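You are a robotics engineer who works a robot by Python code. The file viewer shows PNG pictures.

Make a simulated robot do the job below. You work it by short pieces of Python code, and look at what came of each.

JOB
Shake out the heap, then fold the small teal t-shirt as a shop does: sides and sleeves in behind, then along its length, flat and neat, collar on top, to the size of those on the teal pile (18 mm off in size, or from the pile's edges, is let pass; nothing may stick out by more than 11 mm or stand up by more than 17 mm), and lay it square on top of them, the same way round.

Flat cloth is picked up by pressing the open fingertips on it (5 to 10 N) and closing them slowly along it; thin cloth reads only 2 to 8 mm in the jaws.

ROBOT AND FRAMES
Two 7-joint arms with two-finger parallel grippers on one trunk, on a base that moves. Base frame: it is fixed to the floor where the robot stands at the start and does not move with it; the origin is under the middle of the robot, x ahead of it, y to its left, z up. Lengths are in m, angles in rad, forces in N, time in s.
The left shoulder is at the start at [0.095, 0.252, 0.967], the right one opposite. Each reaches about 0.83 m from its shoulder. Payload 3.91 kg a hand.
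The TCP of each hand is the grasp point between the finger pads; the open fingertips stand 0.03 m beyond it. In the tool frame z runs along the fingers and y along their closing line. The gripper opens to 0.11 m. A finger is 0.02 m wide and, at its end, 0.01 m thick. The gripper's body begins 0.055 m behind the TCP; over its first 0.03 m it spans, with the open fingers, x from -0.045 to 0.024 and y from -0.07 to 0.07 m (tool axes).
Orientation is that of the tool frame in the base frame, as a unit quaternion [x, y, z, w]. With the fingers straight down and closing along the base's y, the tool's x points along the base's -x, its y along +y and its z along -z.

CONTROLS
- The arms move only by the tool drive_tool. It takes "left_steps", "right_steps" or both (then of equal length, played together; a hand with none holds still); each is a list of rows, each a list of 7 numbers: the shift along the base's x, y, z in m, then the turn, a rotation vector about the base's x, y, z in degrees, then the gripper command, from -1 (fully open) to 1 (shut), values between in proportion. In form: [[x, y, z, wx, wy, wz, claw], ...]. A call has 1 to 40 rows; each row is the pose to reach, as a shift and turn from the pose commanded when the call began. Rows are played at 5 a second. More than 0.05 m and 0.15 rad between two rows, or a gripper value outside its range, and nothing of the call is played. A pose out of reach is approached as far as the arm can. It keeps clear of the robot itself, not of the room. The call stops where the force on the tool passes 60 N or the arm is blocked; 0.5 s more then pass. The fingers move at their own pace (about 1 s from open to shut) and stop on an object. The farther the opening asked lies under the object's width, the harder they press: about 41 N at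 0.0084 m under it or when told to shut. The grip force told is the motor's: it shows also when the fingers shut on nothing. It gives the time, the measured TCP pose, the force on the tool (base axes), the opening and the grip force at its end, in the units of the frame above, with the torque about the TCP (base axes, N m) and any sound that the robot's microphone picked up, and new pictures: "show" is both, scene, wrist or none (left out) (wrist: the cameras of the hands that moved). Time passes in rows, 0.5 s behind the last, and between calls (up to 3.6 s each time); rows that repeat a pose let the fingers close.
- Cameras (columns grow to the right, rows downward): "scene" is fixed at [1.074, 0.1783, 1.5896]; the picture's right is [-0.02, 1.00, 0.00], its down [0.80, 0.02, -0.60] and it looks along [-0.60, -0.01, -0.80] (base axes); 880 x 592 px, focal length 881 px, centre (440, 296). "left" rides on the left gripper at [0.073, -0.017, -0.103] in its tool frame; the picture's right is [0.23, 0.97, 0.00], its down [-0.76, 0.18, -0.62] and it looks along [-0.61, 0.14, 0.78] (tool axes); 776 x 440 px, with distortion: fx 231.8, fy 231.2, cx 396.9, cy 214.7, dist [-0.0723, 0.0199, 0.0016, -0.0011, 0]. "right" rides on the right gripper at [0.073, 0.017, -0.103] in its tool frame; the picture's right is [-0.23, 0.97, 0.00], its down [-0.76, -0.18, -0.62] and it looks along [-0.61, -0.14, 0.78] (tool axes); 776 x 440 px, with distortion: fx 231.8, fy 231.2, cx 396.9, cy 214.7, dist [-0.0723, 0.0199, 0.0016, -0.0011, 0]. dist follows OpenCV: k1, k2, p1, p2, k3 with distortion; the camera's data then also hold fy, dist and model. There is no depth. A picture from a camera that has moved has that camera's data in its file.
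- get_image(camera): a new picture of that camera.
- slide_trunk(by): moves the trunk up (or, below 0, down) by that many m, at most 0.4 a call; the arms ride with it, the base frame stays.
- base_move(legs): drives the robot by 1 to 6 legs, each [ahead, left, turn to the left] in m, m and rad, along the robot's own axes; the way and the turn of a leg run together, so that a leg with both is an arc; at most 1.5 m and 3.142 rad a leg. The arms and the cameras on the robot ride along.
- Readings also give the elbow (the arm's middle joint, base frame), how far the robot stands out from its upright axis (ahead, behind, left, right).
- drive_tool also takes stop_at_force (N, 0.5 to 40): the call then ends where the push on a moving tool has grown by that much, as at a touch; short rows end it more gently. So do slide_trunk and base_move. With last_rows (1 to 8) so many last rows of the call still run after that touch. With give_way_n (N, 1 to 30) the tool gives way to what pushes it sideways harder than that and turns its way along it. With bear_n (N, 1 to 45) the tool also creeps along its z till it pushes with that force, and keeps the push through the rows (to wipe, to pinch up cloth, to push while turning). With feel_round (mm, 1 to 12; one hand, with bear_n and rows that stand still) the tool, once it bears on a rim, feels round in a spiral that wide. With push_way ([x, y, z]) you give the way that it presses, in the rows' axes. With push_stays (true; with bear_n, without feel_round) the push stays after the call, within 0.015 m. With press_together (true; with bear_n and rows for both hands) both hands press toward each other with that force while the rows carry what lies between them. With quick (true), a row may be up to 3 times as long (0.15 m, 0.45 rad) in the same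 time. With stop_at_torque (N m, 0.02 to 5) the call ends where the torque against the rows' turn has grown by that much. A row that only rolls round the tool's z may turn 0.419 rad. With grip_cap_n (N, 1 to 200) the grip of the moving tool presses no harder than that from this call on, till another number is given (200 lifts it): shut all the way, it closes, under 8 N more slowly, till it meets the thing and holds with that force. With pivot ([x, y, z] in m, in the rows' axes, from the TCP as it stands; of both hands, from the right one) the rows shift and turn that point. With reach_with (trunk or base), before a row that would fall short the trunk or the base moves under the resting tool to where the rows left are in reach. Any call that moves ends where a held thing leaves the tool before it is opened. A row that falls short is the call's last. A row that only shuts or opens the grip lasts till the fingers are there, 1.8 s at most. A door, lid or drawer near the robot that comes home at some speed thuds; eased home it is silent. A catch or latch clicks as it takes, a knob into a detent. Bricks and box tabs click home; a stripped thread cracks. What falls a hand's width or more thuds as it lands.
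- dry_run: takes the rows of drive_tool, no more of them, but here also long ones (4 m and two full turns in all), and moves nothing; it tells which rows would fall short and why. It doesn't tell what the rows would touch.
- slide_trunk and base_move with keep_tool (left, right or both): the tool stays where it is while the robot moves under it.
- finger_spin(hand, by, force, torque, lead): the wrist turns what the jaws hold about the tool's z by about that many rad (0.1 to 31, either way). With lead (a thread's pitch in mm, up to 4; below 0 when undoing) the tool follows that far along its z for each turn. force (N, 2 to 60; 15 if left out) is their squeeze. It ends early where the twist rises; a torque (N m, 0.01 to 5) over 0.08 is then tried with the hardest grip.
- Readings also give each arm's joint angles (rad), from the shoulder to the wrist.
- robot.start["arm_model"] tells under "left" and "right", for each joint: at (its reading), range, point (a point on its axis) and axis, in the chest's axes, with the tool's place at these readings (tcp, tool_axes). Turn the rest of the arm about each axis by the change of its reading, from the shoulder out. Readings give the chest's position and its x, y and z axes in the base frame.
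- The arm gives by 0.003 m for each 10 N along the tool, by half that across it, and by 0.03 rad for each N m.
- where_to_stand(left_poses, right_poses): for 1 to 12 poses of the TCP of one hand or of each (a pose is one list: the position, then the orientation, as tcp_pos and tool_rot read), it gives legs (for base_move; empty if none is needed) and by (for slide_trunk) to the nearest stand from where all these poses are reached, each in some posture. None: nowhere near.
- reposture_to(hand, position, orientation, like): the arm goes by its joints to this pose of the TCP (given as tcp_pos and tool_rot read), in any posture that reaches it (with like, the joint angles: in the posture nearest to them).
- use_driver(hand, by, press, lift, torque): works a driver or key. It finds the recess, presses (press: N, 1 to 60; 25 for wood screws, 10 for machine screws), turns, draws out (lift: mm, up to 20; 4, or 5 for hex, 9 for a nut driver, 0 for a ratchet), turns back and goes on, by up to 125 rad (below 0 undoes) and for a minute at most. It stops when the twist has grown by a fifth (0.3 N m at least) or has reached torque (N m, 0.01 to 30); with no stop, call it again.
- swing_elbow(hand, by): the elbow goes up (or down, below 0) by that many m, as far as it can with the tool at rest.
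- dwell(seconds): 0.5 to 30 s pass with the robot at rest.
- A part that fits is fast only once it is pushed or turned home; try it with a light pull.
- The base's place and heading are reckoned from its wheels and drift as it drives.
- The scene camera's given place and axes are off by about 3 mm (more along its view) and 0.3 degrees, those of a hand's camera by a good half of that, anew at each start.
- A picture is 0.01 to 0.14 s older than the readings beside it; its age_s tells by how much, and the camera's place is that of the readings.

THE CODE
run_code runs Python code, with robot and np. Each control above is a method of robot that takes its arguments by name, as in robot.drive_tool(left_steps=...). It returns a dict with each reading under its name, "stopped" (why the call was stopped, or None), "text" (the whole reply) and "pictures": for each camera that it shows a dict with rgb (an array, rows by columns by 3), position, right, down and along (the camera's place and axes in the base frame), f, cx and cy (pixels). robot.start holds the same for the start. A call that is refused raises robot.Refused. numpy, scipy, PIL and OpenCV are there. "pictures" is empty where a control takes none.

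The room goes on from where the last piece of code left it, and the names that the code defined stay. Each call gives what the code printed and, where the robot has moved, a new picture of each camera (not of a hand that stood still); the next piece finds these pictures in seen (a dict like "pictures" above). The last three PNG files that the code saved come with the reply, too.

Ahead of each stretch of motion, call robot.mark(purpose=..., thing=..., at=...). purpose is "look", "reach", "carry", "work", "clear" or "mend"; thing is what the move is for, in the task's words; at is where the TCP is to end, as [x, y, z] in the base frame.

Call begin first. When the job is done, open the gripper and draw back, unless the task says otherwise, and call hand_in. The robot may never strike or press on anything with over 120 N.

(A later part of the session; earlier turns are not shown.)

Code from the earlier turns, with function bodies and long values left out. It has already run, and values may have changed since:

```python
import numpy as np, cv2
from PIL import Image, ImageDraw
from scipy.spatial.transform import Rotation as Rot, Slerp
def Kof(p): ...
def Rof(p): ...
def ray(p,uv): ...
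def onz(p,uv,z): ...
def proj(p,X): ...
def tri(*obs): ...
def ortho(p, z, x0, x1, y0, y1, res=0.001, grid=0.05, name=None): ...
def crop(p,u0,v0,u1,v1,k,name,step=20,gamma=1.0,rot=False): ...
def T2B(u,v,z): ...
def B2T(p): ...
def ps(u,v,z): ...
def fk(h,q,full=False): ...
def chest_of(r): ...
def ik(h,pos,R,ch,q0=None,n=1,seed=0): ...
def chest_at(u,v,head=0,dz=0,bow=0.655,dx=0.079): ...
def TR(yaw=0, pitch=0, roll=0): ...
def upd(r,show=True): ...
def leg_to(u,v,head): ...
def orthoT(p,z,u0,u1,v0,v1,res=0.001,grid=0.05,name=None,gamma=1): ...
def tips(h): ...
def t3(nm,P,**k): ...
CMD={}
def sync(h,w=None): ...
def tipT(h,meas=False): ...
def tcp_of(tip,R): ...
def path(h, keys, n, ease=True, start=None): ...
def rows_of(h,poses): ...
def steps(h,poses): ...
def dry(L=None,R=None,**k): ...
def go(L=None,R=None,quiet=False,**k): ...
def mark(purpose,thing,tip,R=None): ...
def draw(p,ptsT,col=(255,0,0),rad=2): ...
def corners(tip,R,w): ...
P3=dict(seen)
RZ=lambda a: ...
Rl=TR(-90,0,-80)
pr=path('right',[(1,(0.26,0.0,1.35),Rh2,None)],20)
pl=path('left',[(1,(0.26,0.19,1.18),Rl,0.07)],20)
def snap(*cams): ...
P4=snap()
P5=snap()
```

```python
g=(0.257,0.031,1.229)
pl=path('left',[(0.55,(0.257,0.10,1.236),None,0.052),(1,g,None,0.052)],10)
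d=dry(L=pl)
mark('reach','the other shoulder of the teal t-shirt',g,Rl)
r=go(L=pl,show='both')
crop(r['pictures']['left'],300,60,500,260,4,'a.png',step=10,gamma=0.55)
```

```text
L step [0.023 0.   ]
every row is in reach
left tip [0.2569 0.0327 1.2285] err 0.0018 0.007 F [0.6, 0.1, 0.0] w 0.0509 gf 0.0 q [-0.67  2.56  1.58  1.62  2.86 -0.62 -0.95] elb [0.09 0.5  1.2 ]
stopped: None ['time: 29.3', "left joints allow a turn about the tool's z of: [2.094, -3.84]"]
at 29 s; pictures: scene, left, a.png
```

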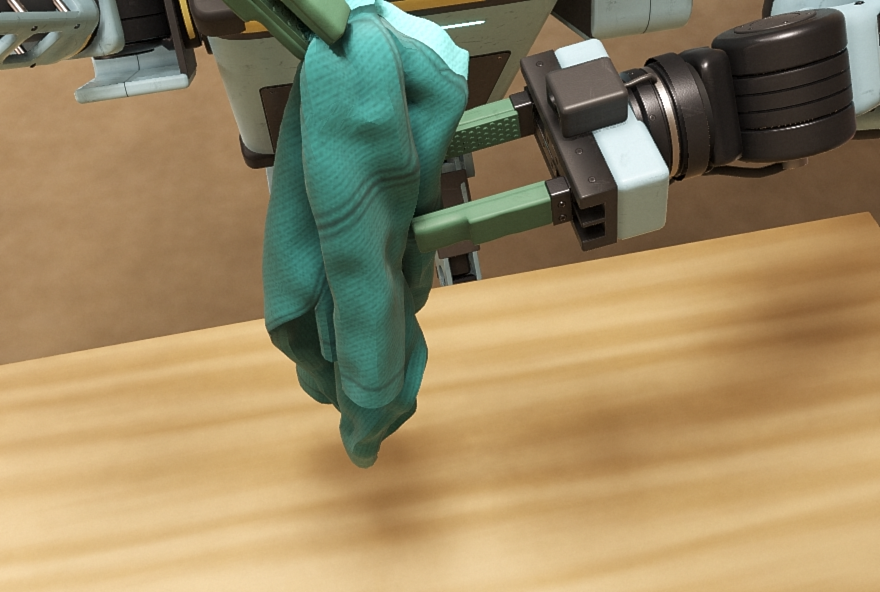

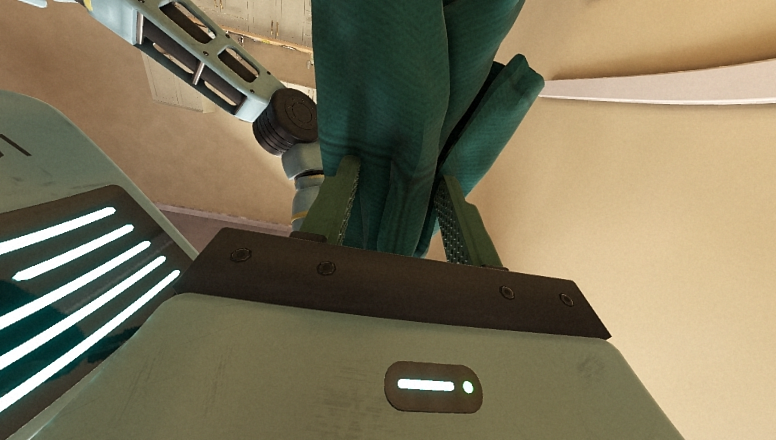

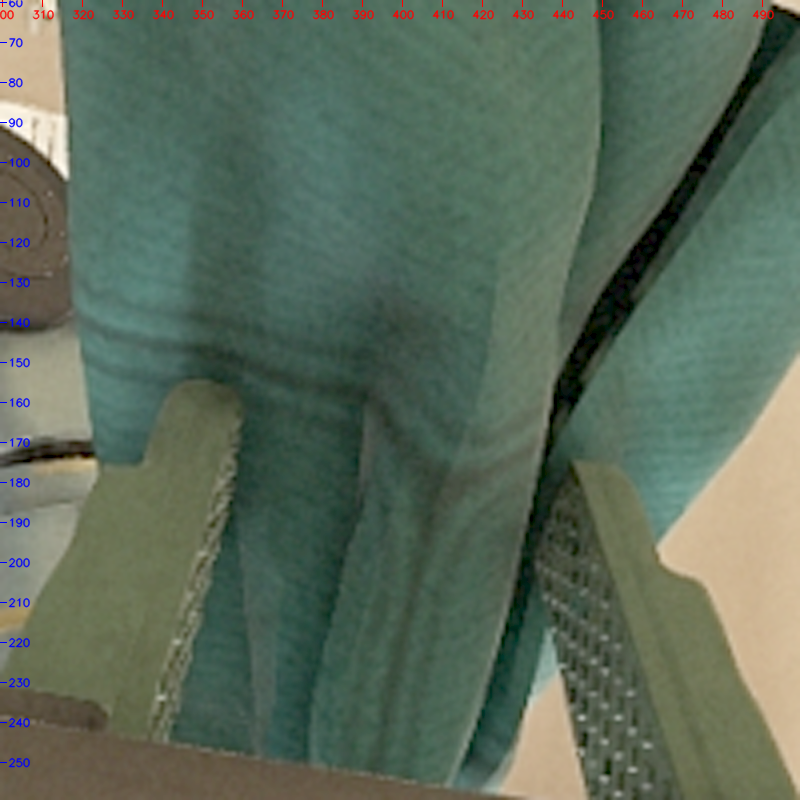

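```python
mark('work','pinch the shoulder of the teal t-shirt',g,Rl)
r=go(L=path('left',[(0.8,(0.259,0.029,1.229),None,0.0),(1,None,None,0.0)],6,ease=False),show='both')
crop(r['pictures']['left'],300,60,500,260,4,'a.png',step=10,gamma=0.55)
```

```text
left tip [0.257  0.0325 1.2285] err 0.0042 0.006 F [0.7, 0.3, 0.1] w 0.0182 gf 0.2 q [-0.67  2.56  1.58  1.62  2.85 -0.62 -0.95] elb [0.09 0.5  1.2 ]
stopped: None ['time: 30.7', 'left hand out of reach, approached as far as the arm can: row 3 (row 3: joint 2, 5 at its end (1 is at the shoulder); short by 0.003 m and 0.0 rad)', "left joints allow a turn about the tool's z of: [2.094, -3.84]"]
at 31 s; pictures: scene, left, a.png
```

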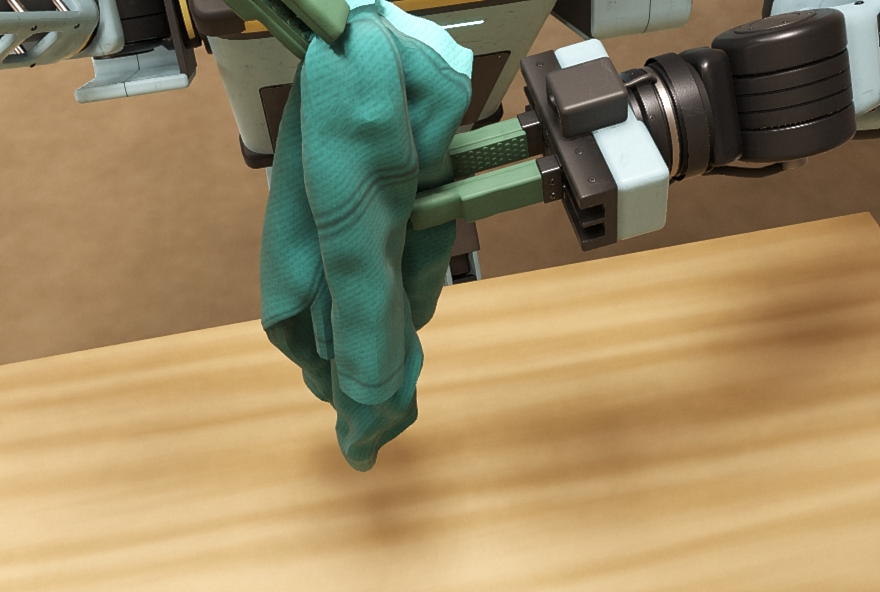

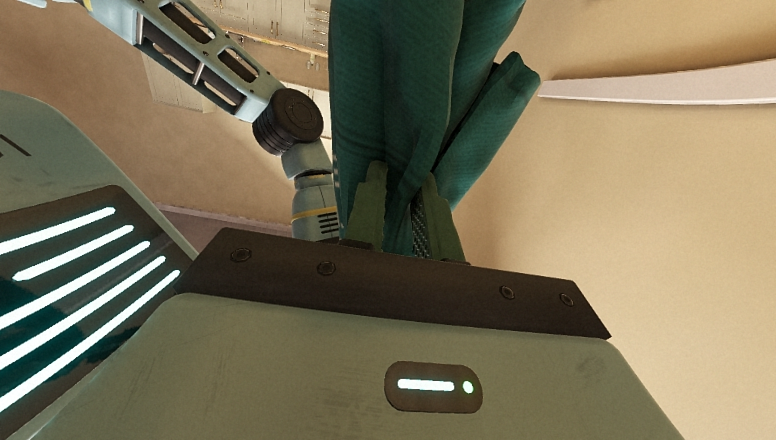

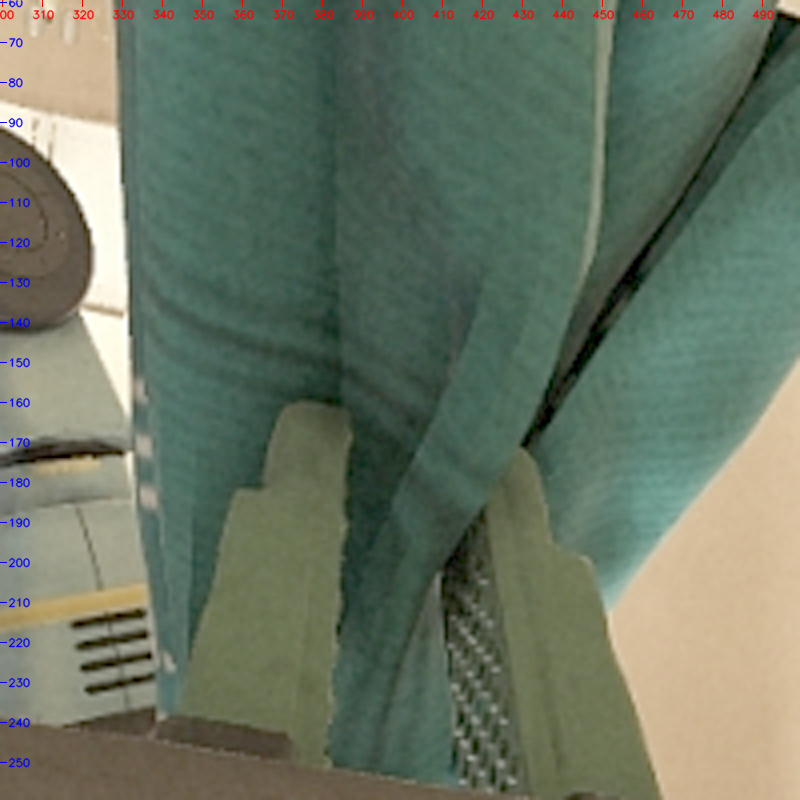

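```python
sync('left',0.018)
r=go(L=path('left',[(0.7,None,None,0.0),(1,None,None,0.0)],3,ease=False),show='both')
crop(r['pictures']['left'],300,60,500,260,4,'a.png',step=10,gamma=0.55)
```

```text
left tip [0.2577 0.0324 1.2286] err 0.0007 0.002 F [0.8, 0.1, -0.1] w 0.0034 gf 29.3 q [-0.68  2.56  1.58  1.62  2.85 -0.62 -0.95] elb [0.09 0.5  1.2 ]
stopped: None ['time: 32.6', "left joints allow a turn about the tool's z of: [2.094, -3.84]"]
at 33 s; pictures: scene, left, a.png
```

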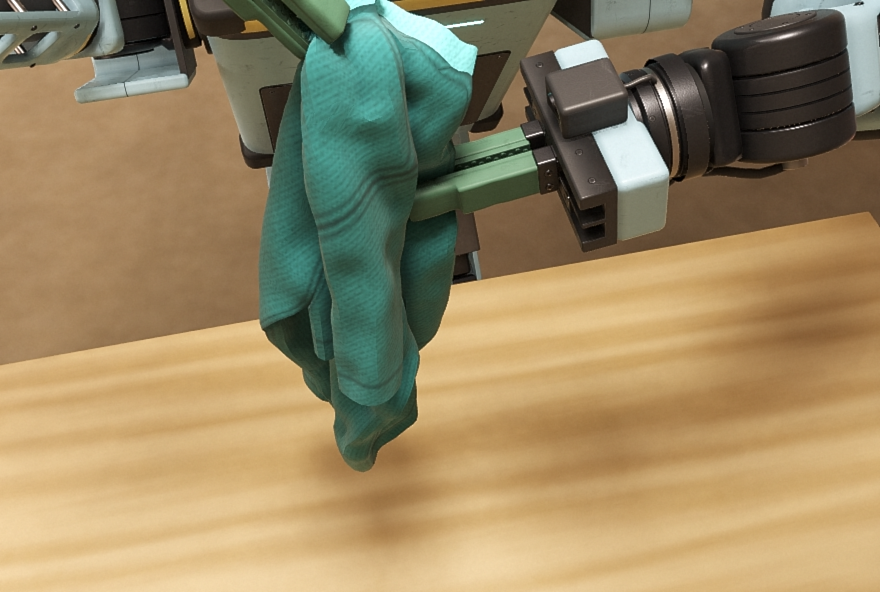

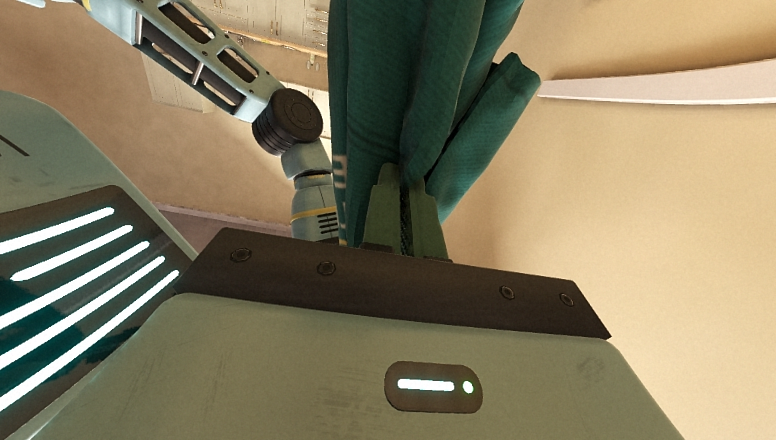

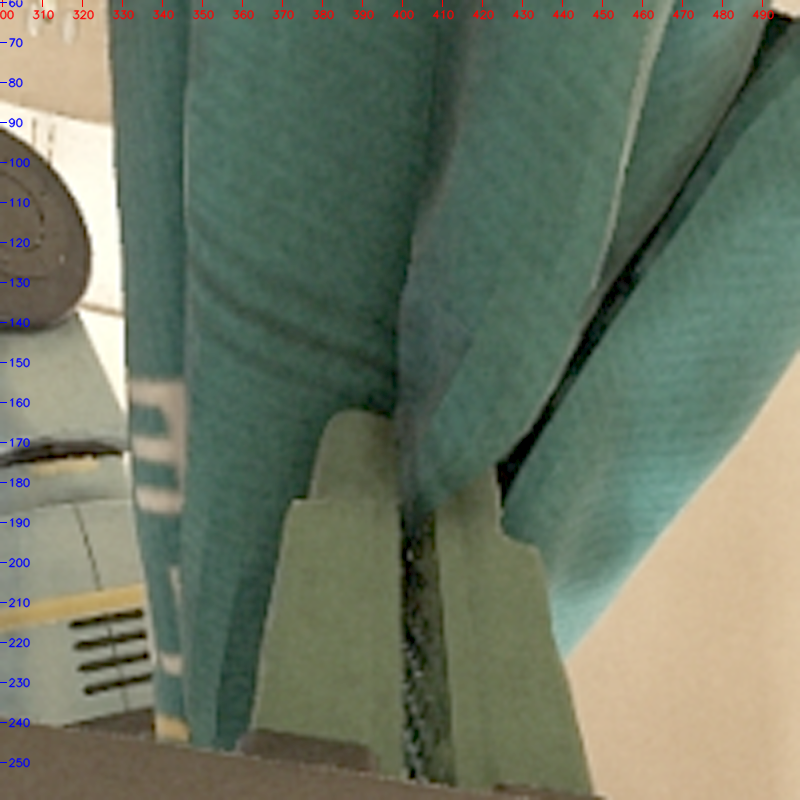

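```python
RL2=TR(-90,35,-15)
RR2=TR(-90,10,75)
pl=path('left',[(0.5,(0.26,0.14,1.30),TR(-90,18,-50),None),(1,(0.26,0.115,1.38),RL2,None)],18)
pr=path('right',[(0.5,(0.26,0.0,1.31),None,None),(1,(0.26,0.055,1.235),RR2,None)],18)
pr=[(p,Slerp([0,1],Rot.concatenate([CMD['right'][1],RR2]))((i+1)/18),w) for i,(p,R,w) in enumerate(pr)]
print([round(float(np.linalg.norm(a[0]-b[0])),3) for a,b in zip(pl,pr)])
d=dry(L=pl,R=pr)
```

```text
[0.124, 0.122, 0.122, 0.124, 0.127, 0.132, 0.137, 0.14, 0.14, 0.139, 0.136, 0.135, 0.135, 0.136, 0.14, 0.145, 0.151, 0.157]
L step [0.018 0.099]
R step [0.013 0.086]
left hand would fall short: row 11, 12, 13, 14, 15, 16, 17, 18 (row 11: joint 2 at its end (1 is at the shoulder); short by 0.013 m and 0.105 rad; another posture of the arm reaches the last pose; with reach_with the robot looks for a place from which the rows are in reach)
at 33 s; pictures: scene
```

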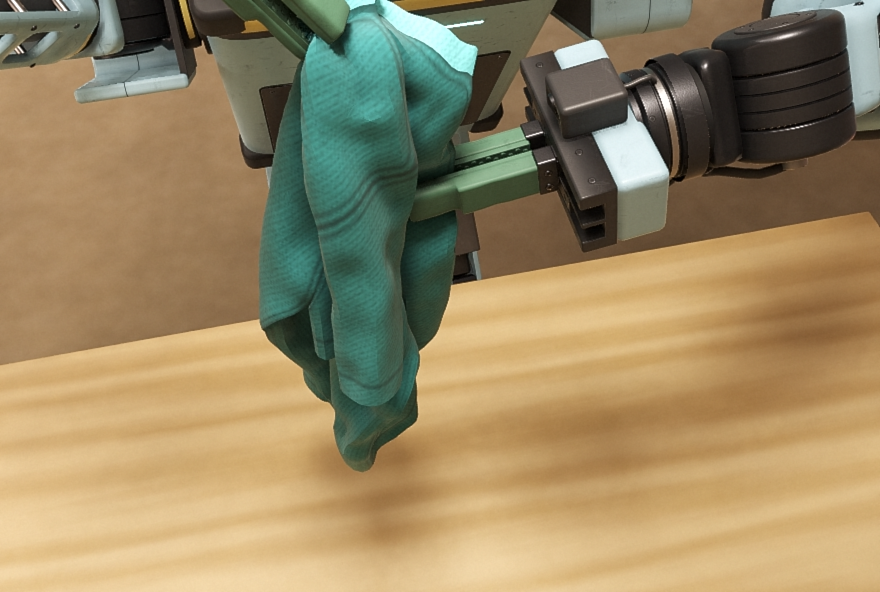

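```python
def ok(L=None,R=None,**k):
    a={}
    if L: a['left_steps']=rows_of('left',L)
    if R: a['right_steps']=rows_of('right',R)
    t=robot.dry_run(**a,**k)['text']; return t.startswith('every row'),t
for uu,vv in[(0.24,0.20),(0.22,0.22),(0.20,0.24)]:
    RL2=TR(-90,35,-25)
    pl=path('left',[(0.5,((uu+.26)/2,vv-0.02,1.30),TR(-90,18,-55),None),(1,(uu,vv,1.38),RL2,None)],18)
    pr=path('right',[(0.5,((uu+.26)/2,vv-0.15,1.31),None,None),(1,(uu,vv-0.06,1.235),RR2,None)],18)
    pr=[(p,Slerp([0,1],Rot.concatenate([CMD['right'][1],RR2]))((i+1)/18),w) for i,(p,R,w) in enumerate(pr)]
    o,t=ok(pl,pr); print(uu,vv,t[:200]); 
    if o: break
print([round(float(np.linalg.norm(a[0]-b[0])),3) for a,b in zip(pl,pr)])
if o:
    mark('work','shake out the teal t-shirt: hang it from one shoulder',pl[-1][0],RL2)
    r=go(L=pl,R=pr,stop_at_force=None) if False else go(L=pl,R=pr)
```

```text
0.24 0.2 left hand would fall short: row 16, 17, 18 (row 16: joint 2 at its end (1 is at the shoulder); short by 0.009 m and 0.052 rad; another posture of the arm reaches the last pose; with reach_with the rob
0.22 0.22 every row is in reach
[0.124, 0.123, 0.123, 0.125, 0.128, 0.132, 0.135, 0.135, 0.13, 0.124, 0.119, 0.118, 0.121, 0.126, 0.134, 0.142, 0.15, 0.157]
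left tip [0.2212 0.2206 1.3767] err 0.0036 0.008 F [0.7, -1.4, -5.6] w 0.0034 gf 28.4 q [-0.01  2.56  1.53  1.38  2.1  -1.52 -0.47] elb [-0.04  0.5   1.34]
right tip [0.2188 0.1602 1.2372] err 0.0023 0.014 F [-1.4, -0.4, 3.4] w 0.0049 gf 27.6 q [ 2.34  0.58 -1.24  1.86 -1.22  0.61 -0.05] elb [ 0.1  -0.32  1.17]
stopped: None ['time: 37.0', "left joints allow a turn about the tool's z of: [2.443, -3.491]", "right joints allow a turn about the tool's z of: [4.189, -2.967]"]
at 37 s; pictures: scene, right, left
```

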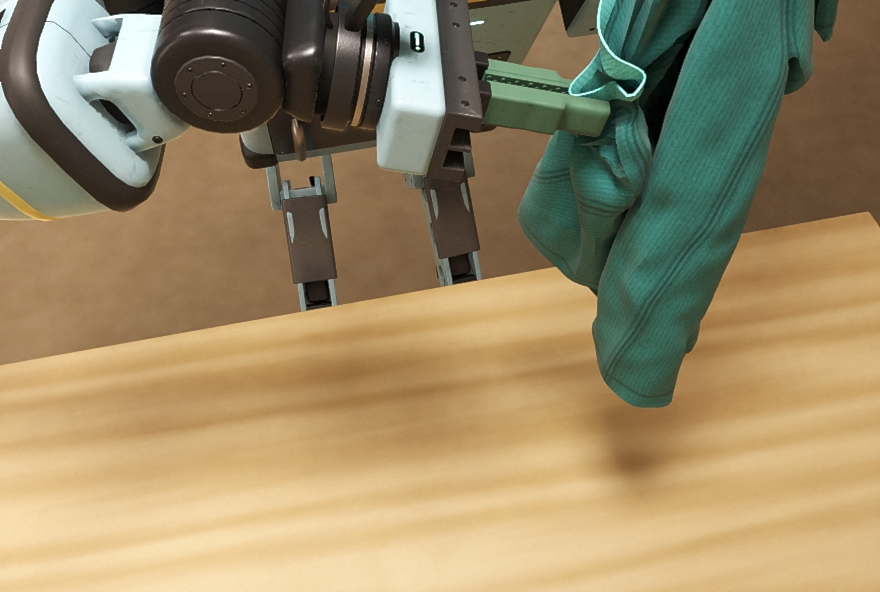

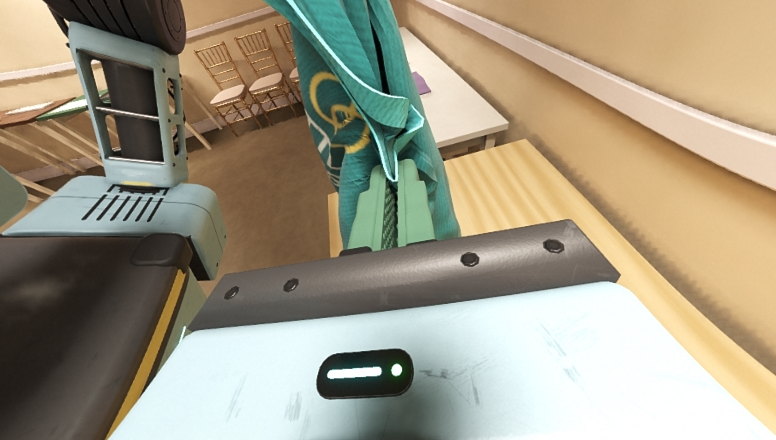

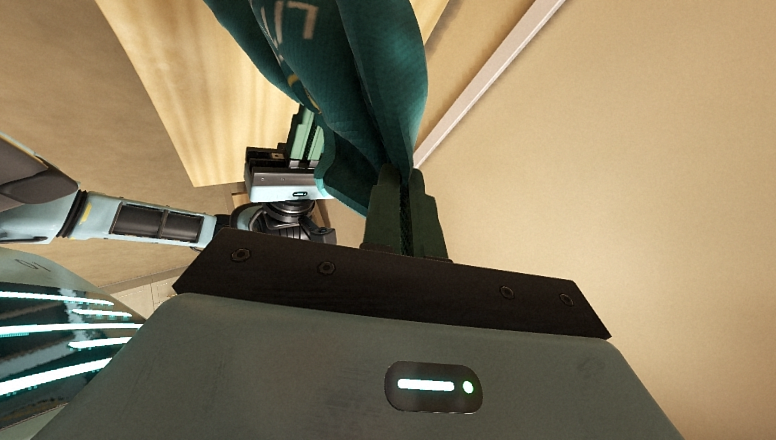

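```python
RR3=TR(-90,0,78)
pr=path('right',[(0.3,(0.22,0.158,1.24),None,0.04),(0.65,(0.22,0.11,1.225),None,0.06),(1,(0.22,0.095,1.16),RR3,0.06)],11)
o,t=ok(None,pr);print(t)
mark('reach','the lower shoulder of the teal t-shirt',pr[-1][0],RR3)
r=go(R=pr)
P6=snap()
Image.fromarray(P6['left']['rgb']).save('l.png')
```

```text
every row is in reach
right tip [0.2196 0.0951 1.159 ] err 0.0012 0.005 F [-0.7, -2.0, -1.5] w 0.0597 gf 0.0 q [ 1.98  0.72 -1.07  1.9  -0.92  0.74 -0.55] elb [ 0.08 -0.36  1.07]
stopped: None ['time: 41.5', "right joints allow a turn about the tool's z of: [4.887, -2.618]"]
at 42 s; pictures: scene, right, l.png
```

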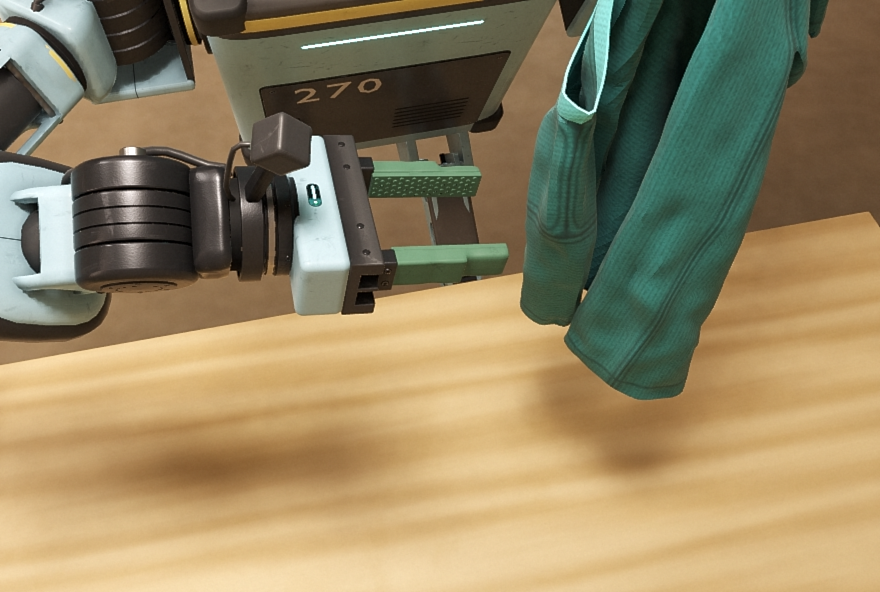

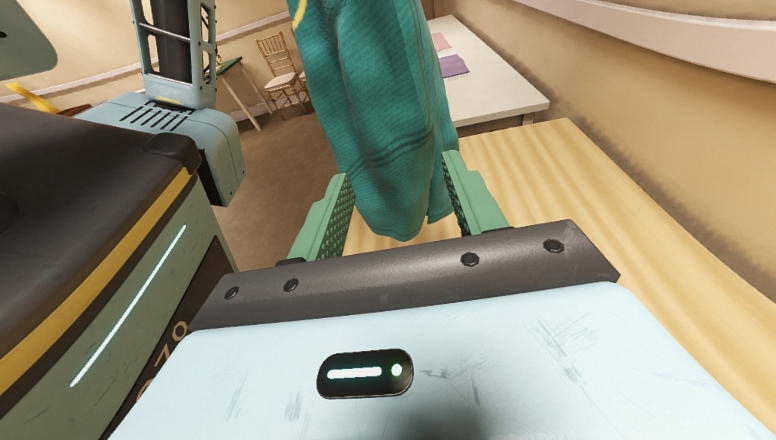

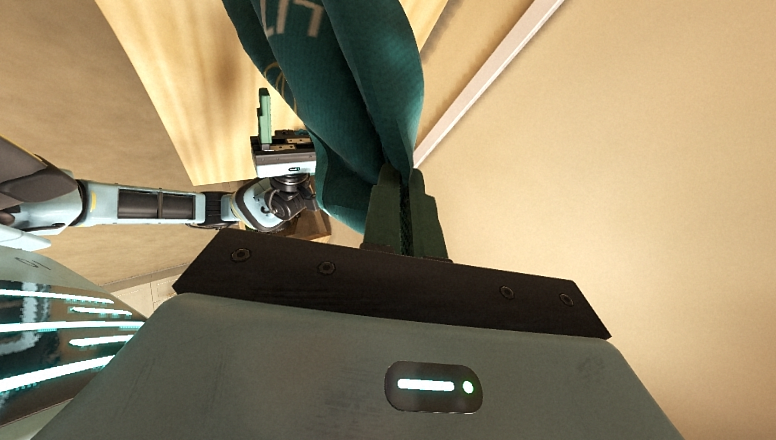

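```python
P6=snap('scene','right')
crop(P6['right'],280,0,480,250,4,'a.png',step=10,gamma=0.8)
crop(P6['scene'],490,60,650,340,4,'b.png',step=10,gamma=0.7)
```

```text
at 42 s; pictures: a.png, b.png
```

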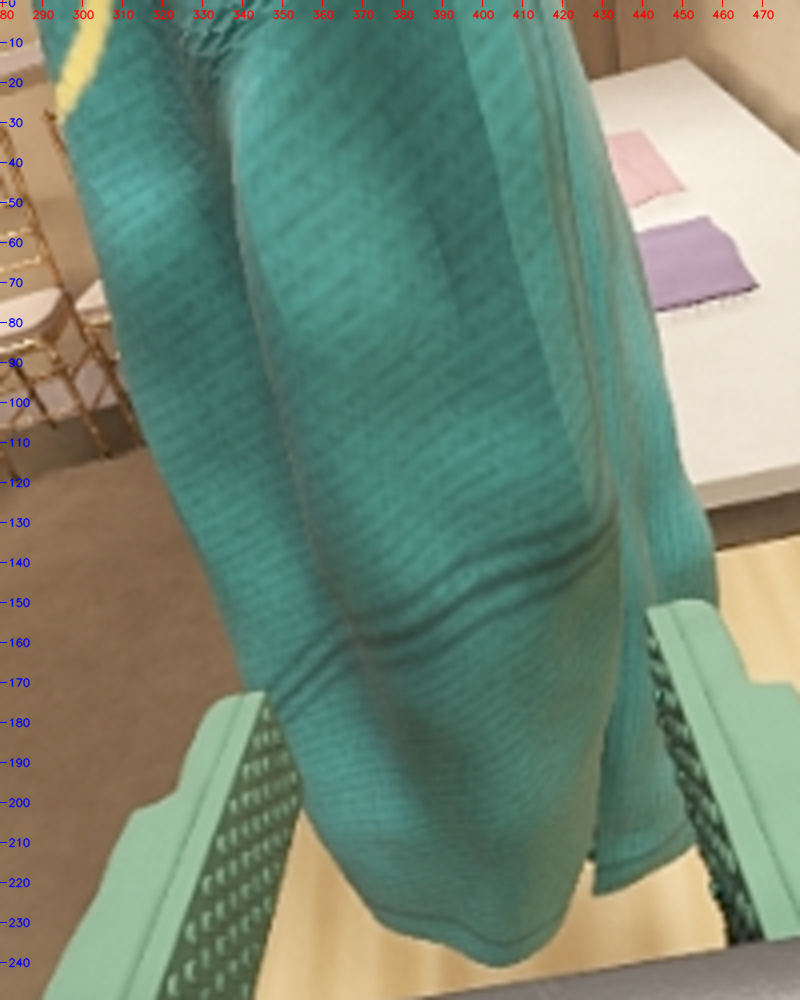

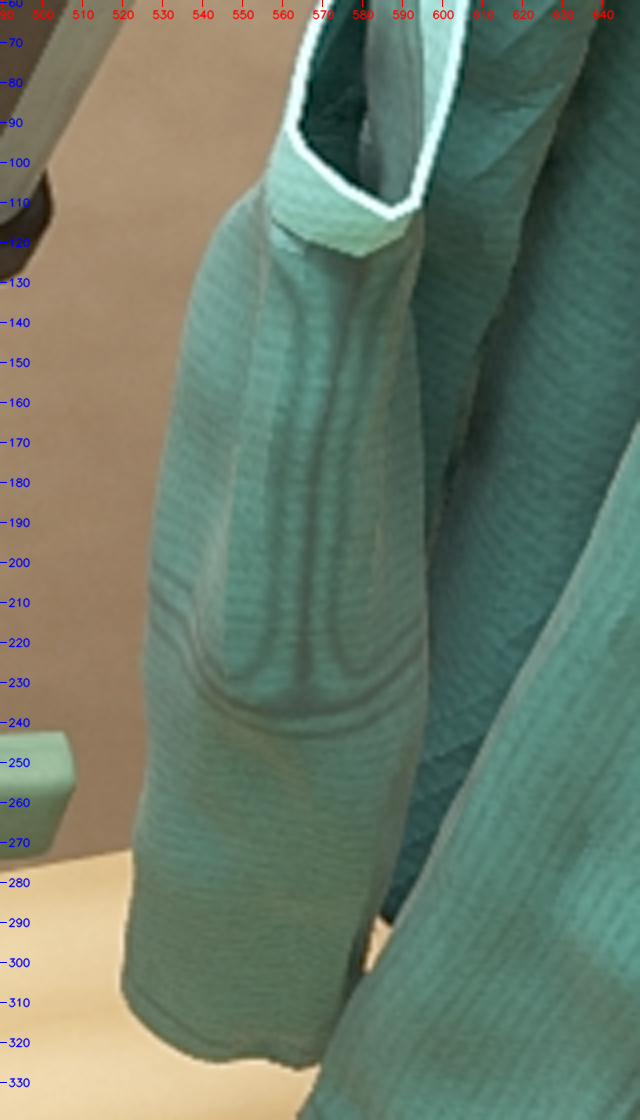

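```python
t3('shoulder R',P6,scene=(565,237),right=(433,131))
t3('front arm',P6,scene=(527,208),right=(370,160))
t3('seam up',P6,scene=(570,165),right=(419,40))
t3('sleeve end',P6,scene=(523,311),right=(403,241))
print(B2T(onz(P6['scene'],[(596,218),(540,226),(565,237)],1.16)))
sync('left')
for a,uu,vv in[(-60,0.22,0.22),(-60,0.22,0.19),(-50,0.2,0.2),(-70,0.2,0.2)]:
    pl=path('left',[(1,(uu,vv,1.38),RZ(a)*RL2,None)],14)
    print(a,uu,vv,ok(pl)[1][:200])
for a in(20,35,50):
    pr=path('right',[(1,(0.235,0.14,1.165),RZ(a)*RR3,None)],10)
    print(a,ok(None,pr)[1][:200])
```

```text
shoulder R [0.2483 0.1338 1.1644] [0.0021, 0.0021]
front arm [0.2014 0.1245 1.1526] [0.0037, 0.0037]
seam up [0.2462 0.1308 1.2247] [0.0032, 0.0032]
sleeve end [0.1991 0.1325 1.0251] [0.0015, 0.0015]
[[0.2309 0.1618 1.16  ]
 [0.2297 0.1239 1.16  ]
 [0.2423 0.137  1.16  ]]
-60 0.22 0.22 left hand would fall short: row 9, 10, 11, 12, 13, 14 (row 9: joint 2 at its end (1 is at the shoulder); short by 0.002 m and 0.105 rad; another posture of the arm reaches the last pose; with reach_wi
-60 0.22 0.19 left hand would fall short: row 7, 8, 9, 10, 11, 12, 13, 14 (row 7: joint 2 at its end (1 is at the shoulder); short by 0.003 m and 0.052 rad; another posture of the arm reaches the last pose; with re
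-50 0.2 0.2 left hand would fall short: row 11, 12, 13, 14 (row 11: joint 2 at its end (1 is at the shoulder); short by 0.004 m and 0.052 rad; another posture of the arm reaches the last pose; with reach_with the
-70 0.2 0.2 left hand would fall short: row 8, 9, 10, 11, 12, 13, 14 (row 8: joint 2 at its end (1 is at the shoulder); short by 0.003 m and 0.052 rad; another posture of the arm reaches the last pose; with reach
20 every row is in reach
35 every row is in reach
50 every row is in reach
at 42 s; pictures: scene
```

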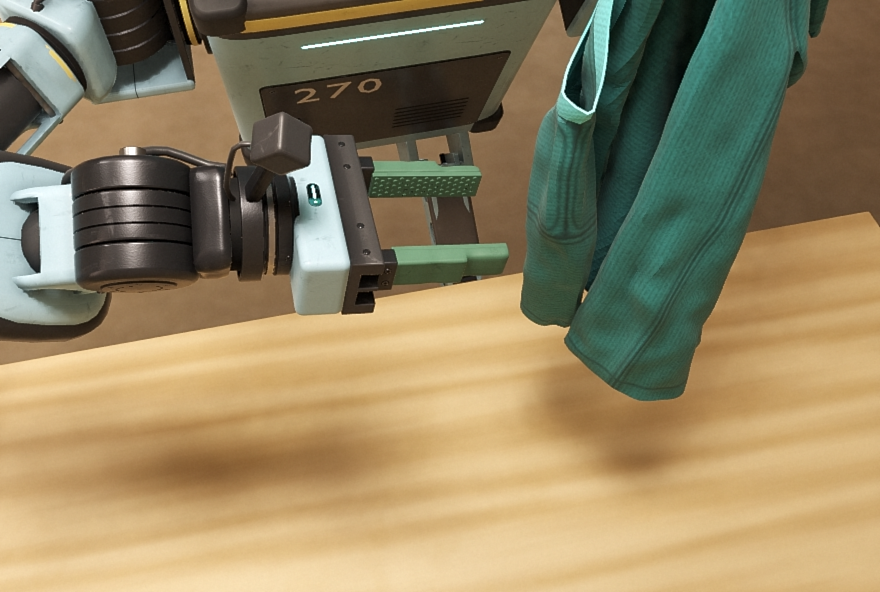

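```python
for a in(-45,-40,-35):
    RL3=RZ(a)*RL2
    pl=path('left',[(1,(0.20,0.235,1.38),RL3,None)],12)
    RR4=RZ(33)*RR3
    pr=path('right',[(1,(0.198,0.095,1.17),RR4,0.055)],12)
    o,t=ok(pl,pr); print(a,t[:200])
    if o: break
if o:
    mark('reach','the lower shoulder of the teal t-shirt',pr[-1][0],RR4)
    r=go(L=pl,R=pr)
```

```text
-45 every row is in reach
left tip [0.2002 0.2347 1.3807] err 0.0007 0.004 F [0.3, 0.3, -0.5] w 0.0034 gf 28.7 q [-0.22  2.54  1.74  1.12  2.41 -1.72 -1.24] elb [0.01 0.5  1.31]
right tip [0.1977 0.0953 1.1694] err 0.0008 0.007 F [-1.3, -1.6, -1.4] w 0.0566 gf 0.1 q [ 1.95  0.43 -0.94  1.44 -0.6   1.4  -0.96] elb [ 0.13 -0.28  1.06]
stopped: None ['time: 45.1', "left joints allow a turn about the tool's z of: [1.745, -4.363]", "right joints allow a turn about the tool's z of: [4.887, -2.269]"]
at 45 s; pictures: scene, right, left
```

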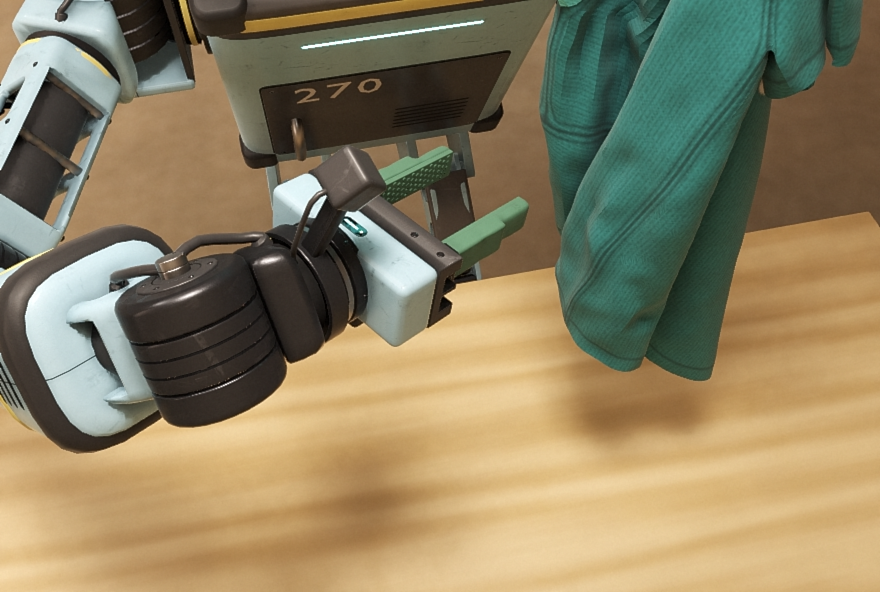

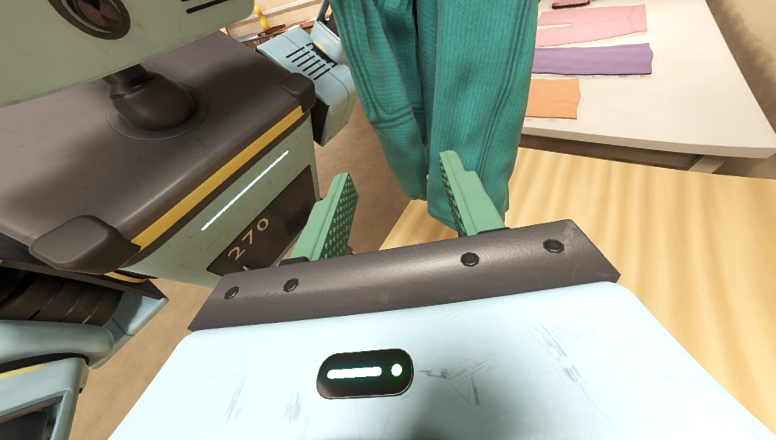

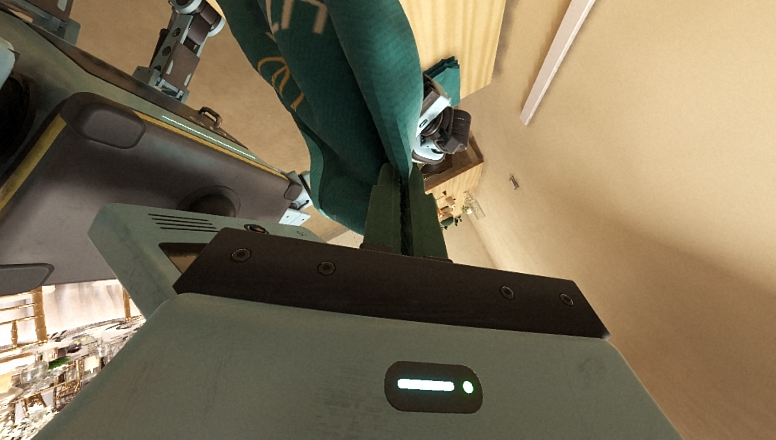

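```python
P7=snap('scene','right')
crop(P7['right'],320,0,520,240,4,'a.png',step=10,gamma=0.8)
crop(P7['scene'],500,0,700,260,4,'b.png',step=10,gamma=0.7)
```

```text
at 48 s; pictures: a.png, b.png
```

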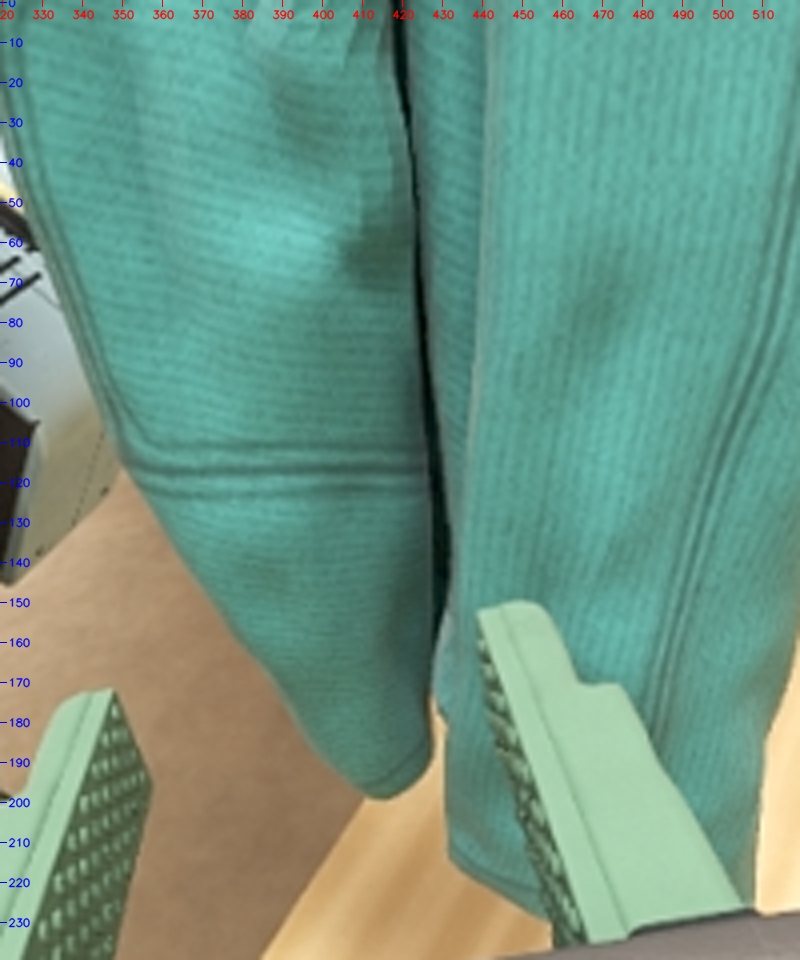

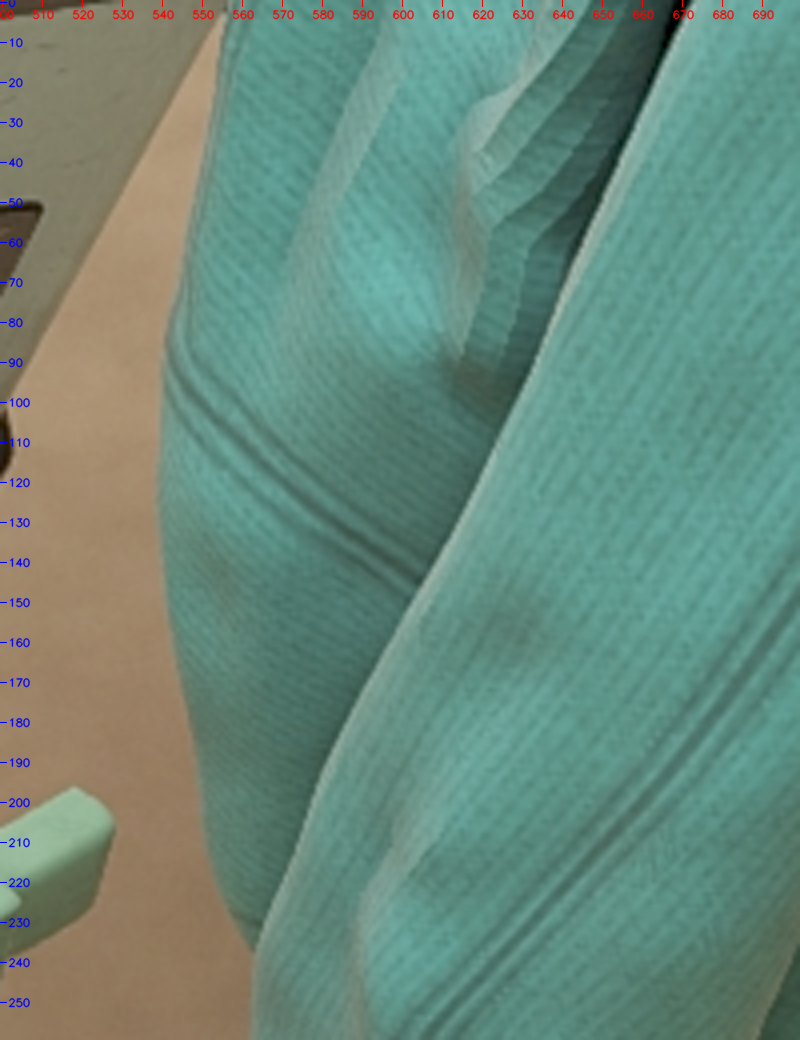

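```python
t3('shoulder R',P7,scene=(541,93),right=(350,114))
t3('dent',P7,scene=(616,97),right=(413,64))
t3('seam up',P7,scene=(549,40),right=(328,55))
for ur in(380,400,426):
    best=min([(tri((P7['scene'],(us,93+(us-541)*0.83+3*np.sin(np.pi*(us-541)/63))),(P7['right'],(ur,117)))[1][0],us) for us in range(541,640)])
    us=best[1]; print(ur,best); t3('arm',P7,scene=(us,93+(us-541)*0.83+3*np.sin(np.pi*(us-541)/63)),right=(ur,117))
print(np.abs(P7['scene']['rgb'].astype(int)-seen['scene']['rgb']).mean())
```

```text
shoulder R [0.1146 0.156  1.1735] [0.0029, 0.0029]
dent [0.1666 0.1913 1.2025] [0.0003, 0.0003]
seam up [0.1209 0.1536 1.2248] [0.0039, 0.0039]
380 (0.0001, 563)
arm [0.1351 0.1686 1.1655] [0.0001, 0.0001]
400 (0.0, 584)
arm [0.1492 0.1805 1.1594] [0.0, 0.0]
426 (0.0001, 616)
arm [0.166  0.2003 1.1491] [0.0001, 0.0001]
3.3582623106060607
at 48 s; pictures: none, as the robot has not moved
```

```python
RR5=RZ(-15)*RR3
dirv=np.array([0.259,0.966,-0.2]); g=np.array([0.1276,0.174,1.178])
pre=g-0.045*dirv
pr=path('right',[(0.6,(0.135,0.095,1.185),RZ(-5)*RR3,0.052),(1,pre,RR5,0.05)],10)
o,t=ok(None,pr+[(g,RR5,0.05)]); print(t)
if o:
    mark('reach','the lower shoulder of the teal t-shirt',g,RR5)
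    r=go(R=pr)
    P8=snap('scene','right')
    crop(P8['right'],300,0,500,240,4,'a.png',step=10,gamma=0.8)
    crop(P8['scene'],440,0,660,220,4,'b.png',step=10,gamma=0.7)
```

```text
every row is in reach
right tip [0.1152 0.1312 1.1859] err 0.0015 0.003 F [-0.4, -1.9, -1.6] w 0.0505 gf 0.0 q [ 2.48  0.8  -1.42  2.38 -1.88  0.44  0.82] elb [ 0.05 -0.38  1.19]
stopped: None ['time: 50.2', "right joints allow a turn about the tool's z of: [2.443, -4.712]"]
at 50 s; pictures: scene, right, a.png, b.png
```

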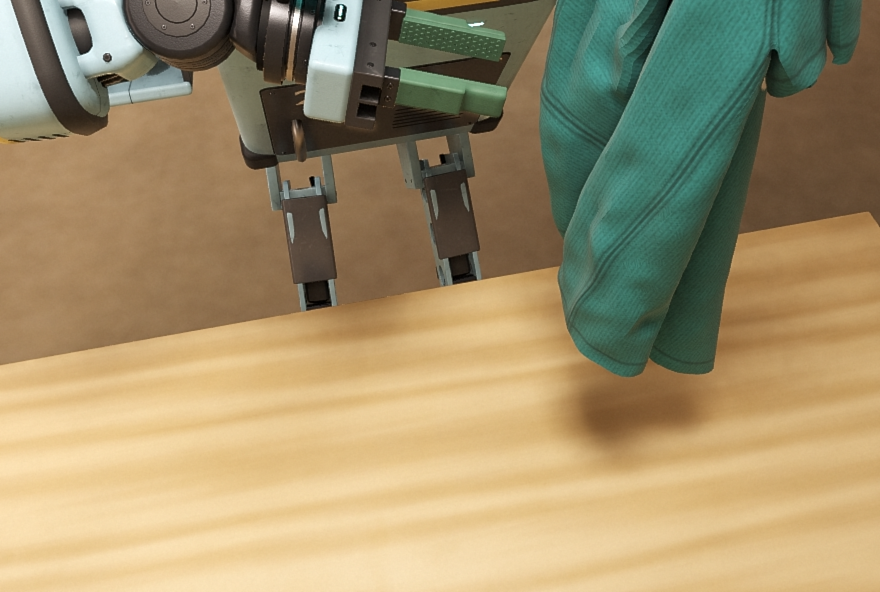

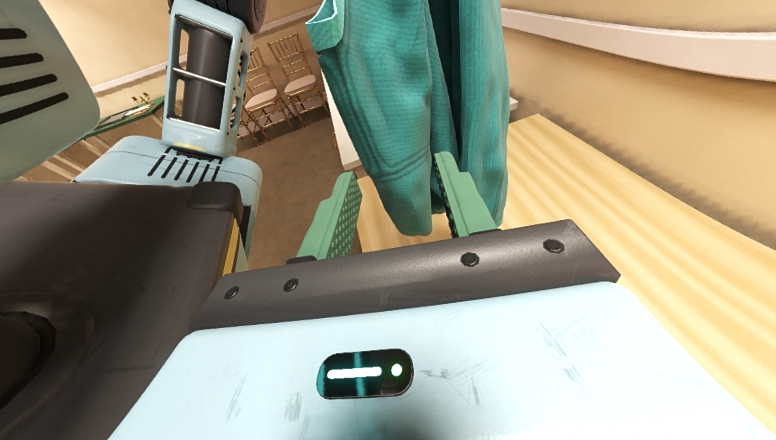

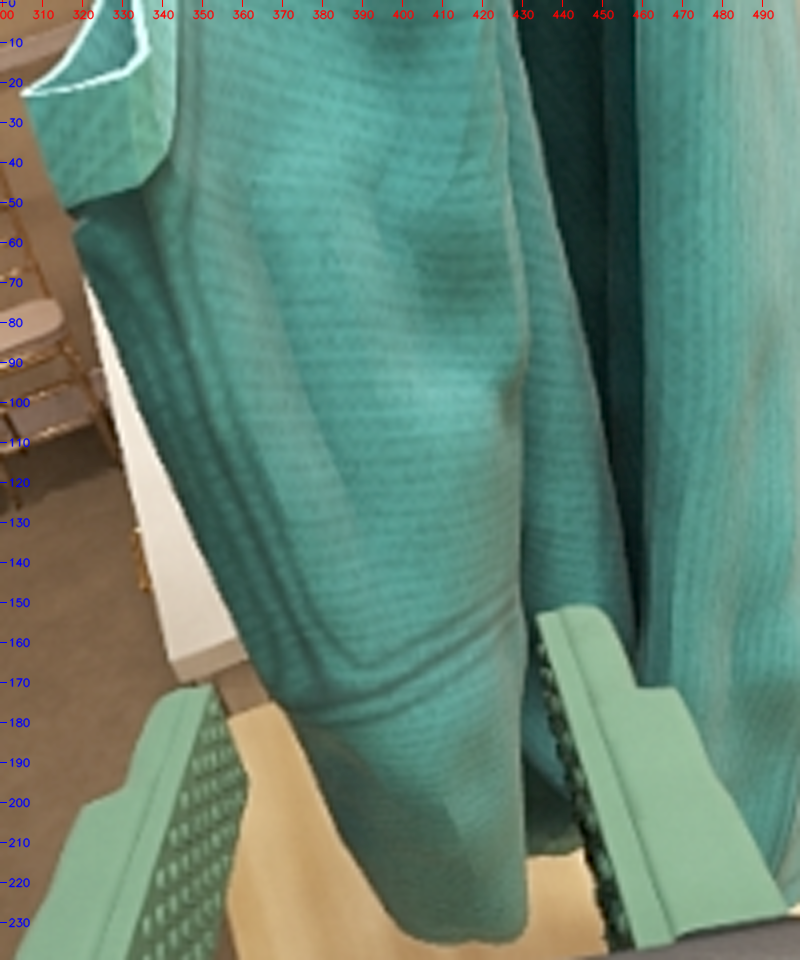

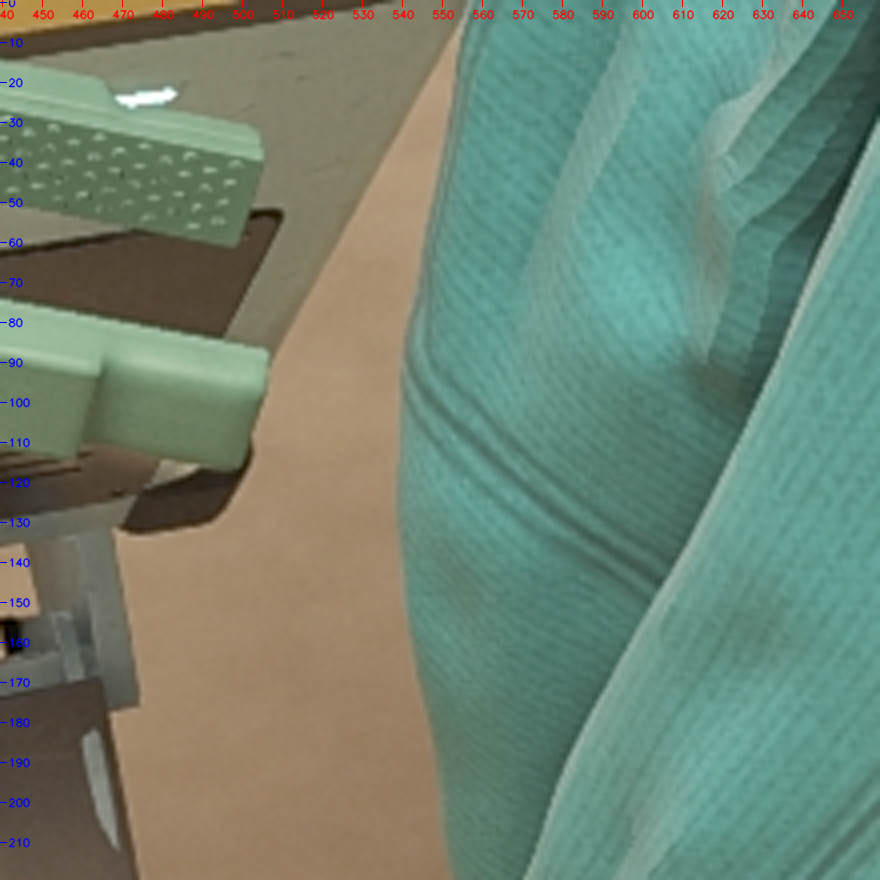

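```python
X=B2T(t3('shoulder R',P8,scene=(540,92),right=(382,175)))
g=np.array([X[0]+0.010,X[1]+0.021,X[2]+0.006]); print(g)
pr=path('right',[(1,g,RR5,0.046)],5)+[(g,RR5,w) for w in(0.033,0.02,0.008,0,0)]
o,t=ok(None,pr); print(t)
if o:
    r=go(R=pr,show='both')
    crop(r['pictures']['right'],300,60,500,260,4,'a.png',step=10,gamma=0.8)
```

```text
shoulder R [0.1079 0.1601 1.1668] [0.0015, 0.0015]
[0.1179 0.1811 1.1728]
every row is in reach
right tip [0.1175 0.1816 1.1718] err 0.0012 0.002 F [-0.7, -1.7, -1.1] w 0.0027 gf 27.3 q [ 2.38  0.61 -1.38  2.33 -2.13  0.54  1.01] elb [ 0.09 -0.33  1.18]
stopped: None ['time: 58.4', "right joints allow a turn about the tool's z of: [2.793, -4.887]"]
at 59 s; pictures: scene, right, a.png
```

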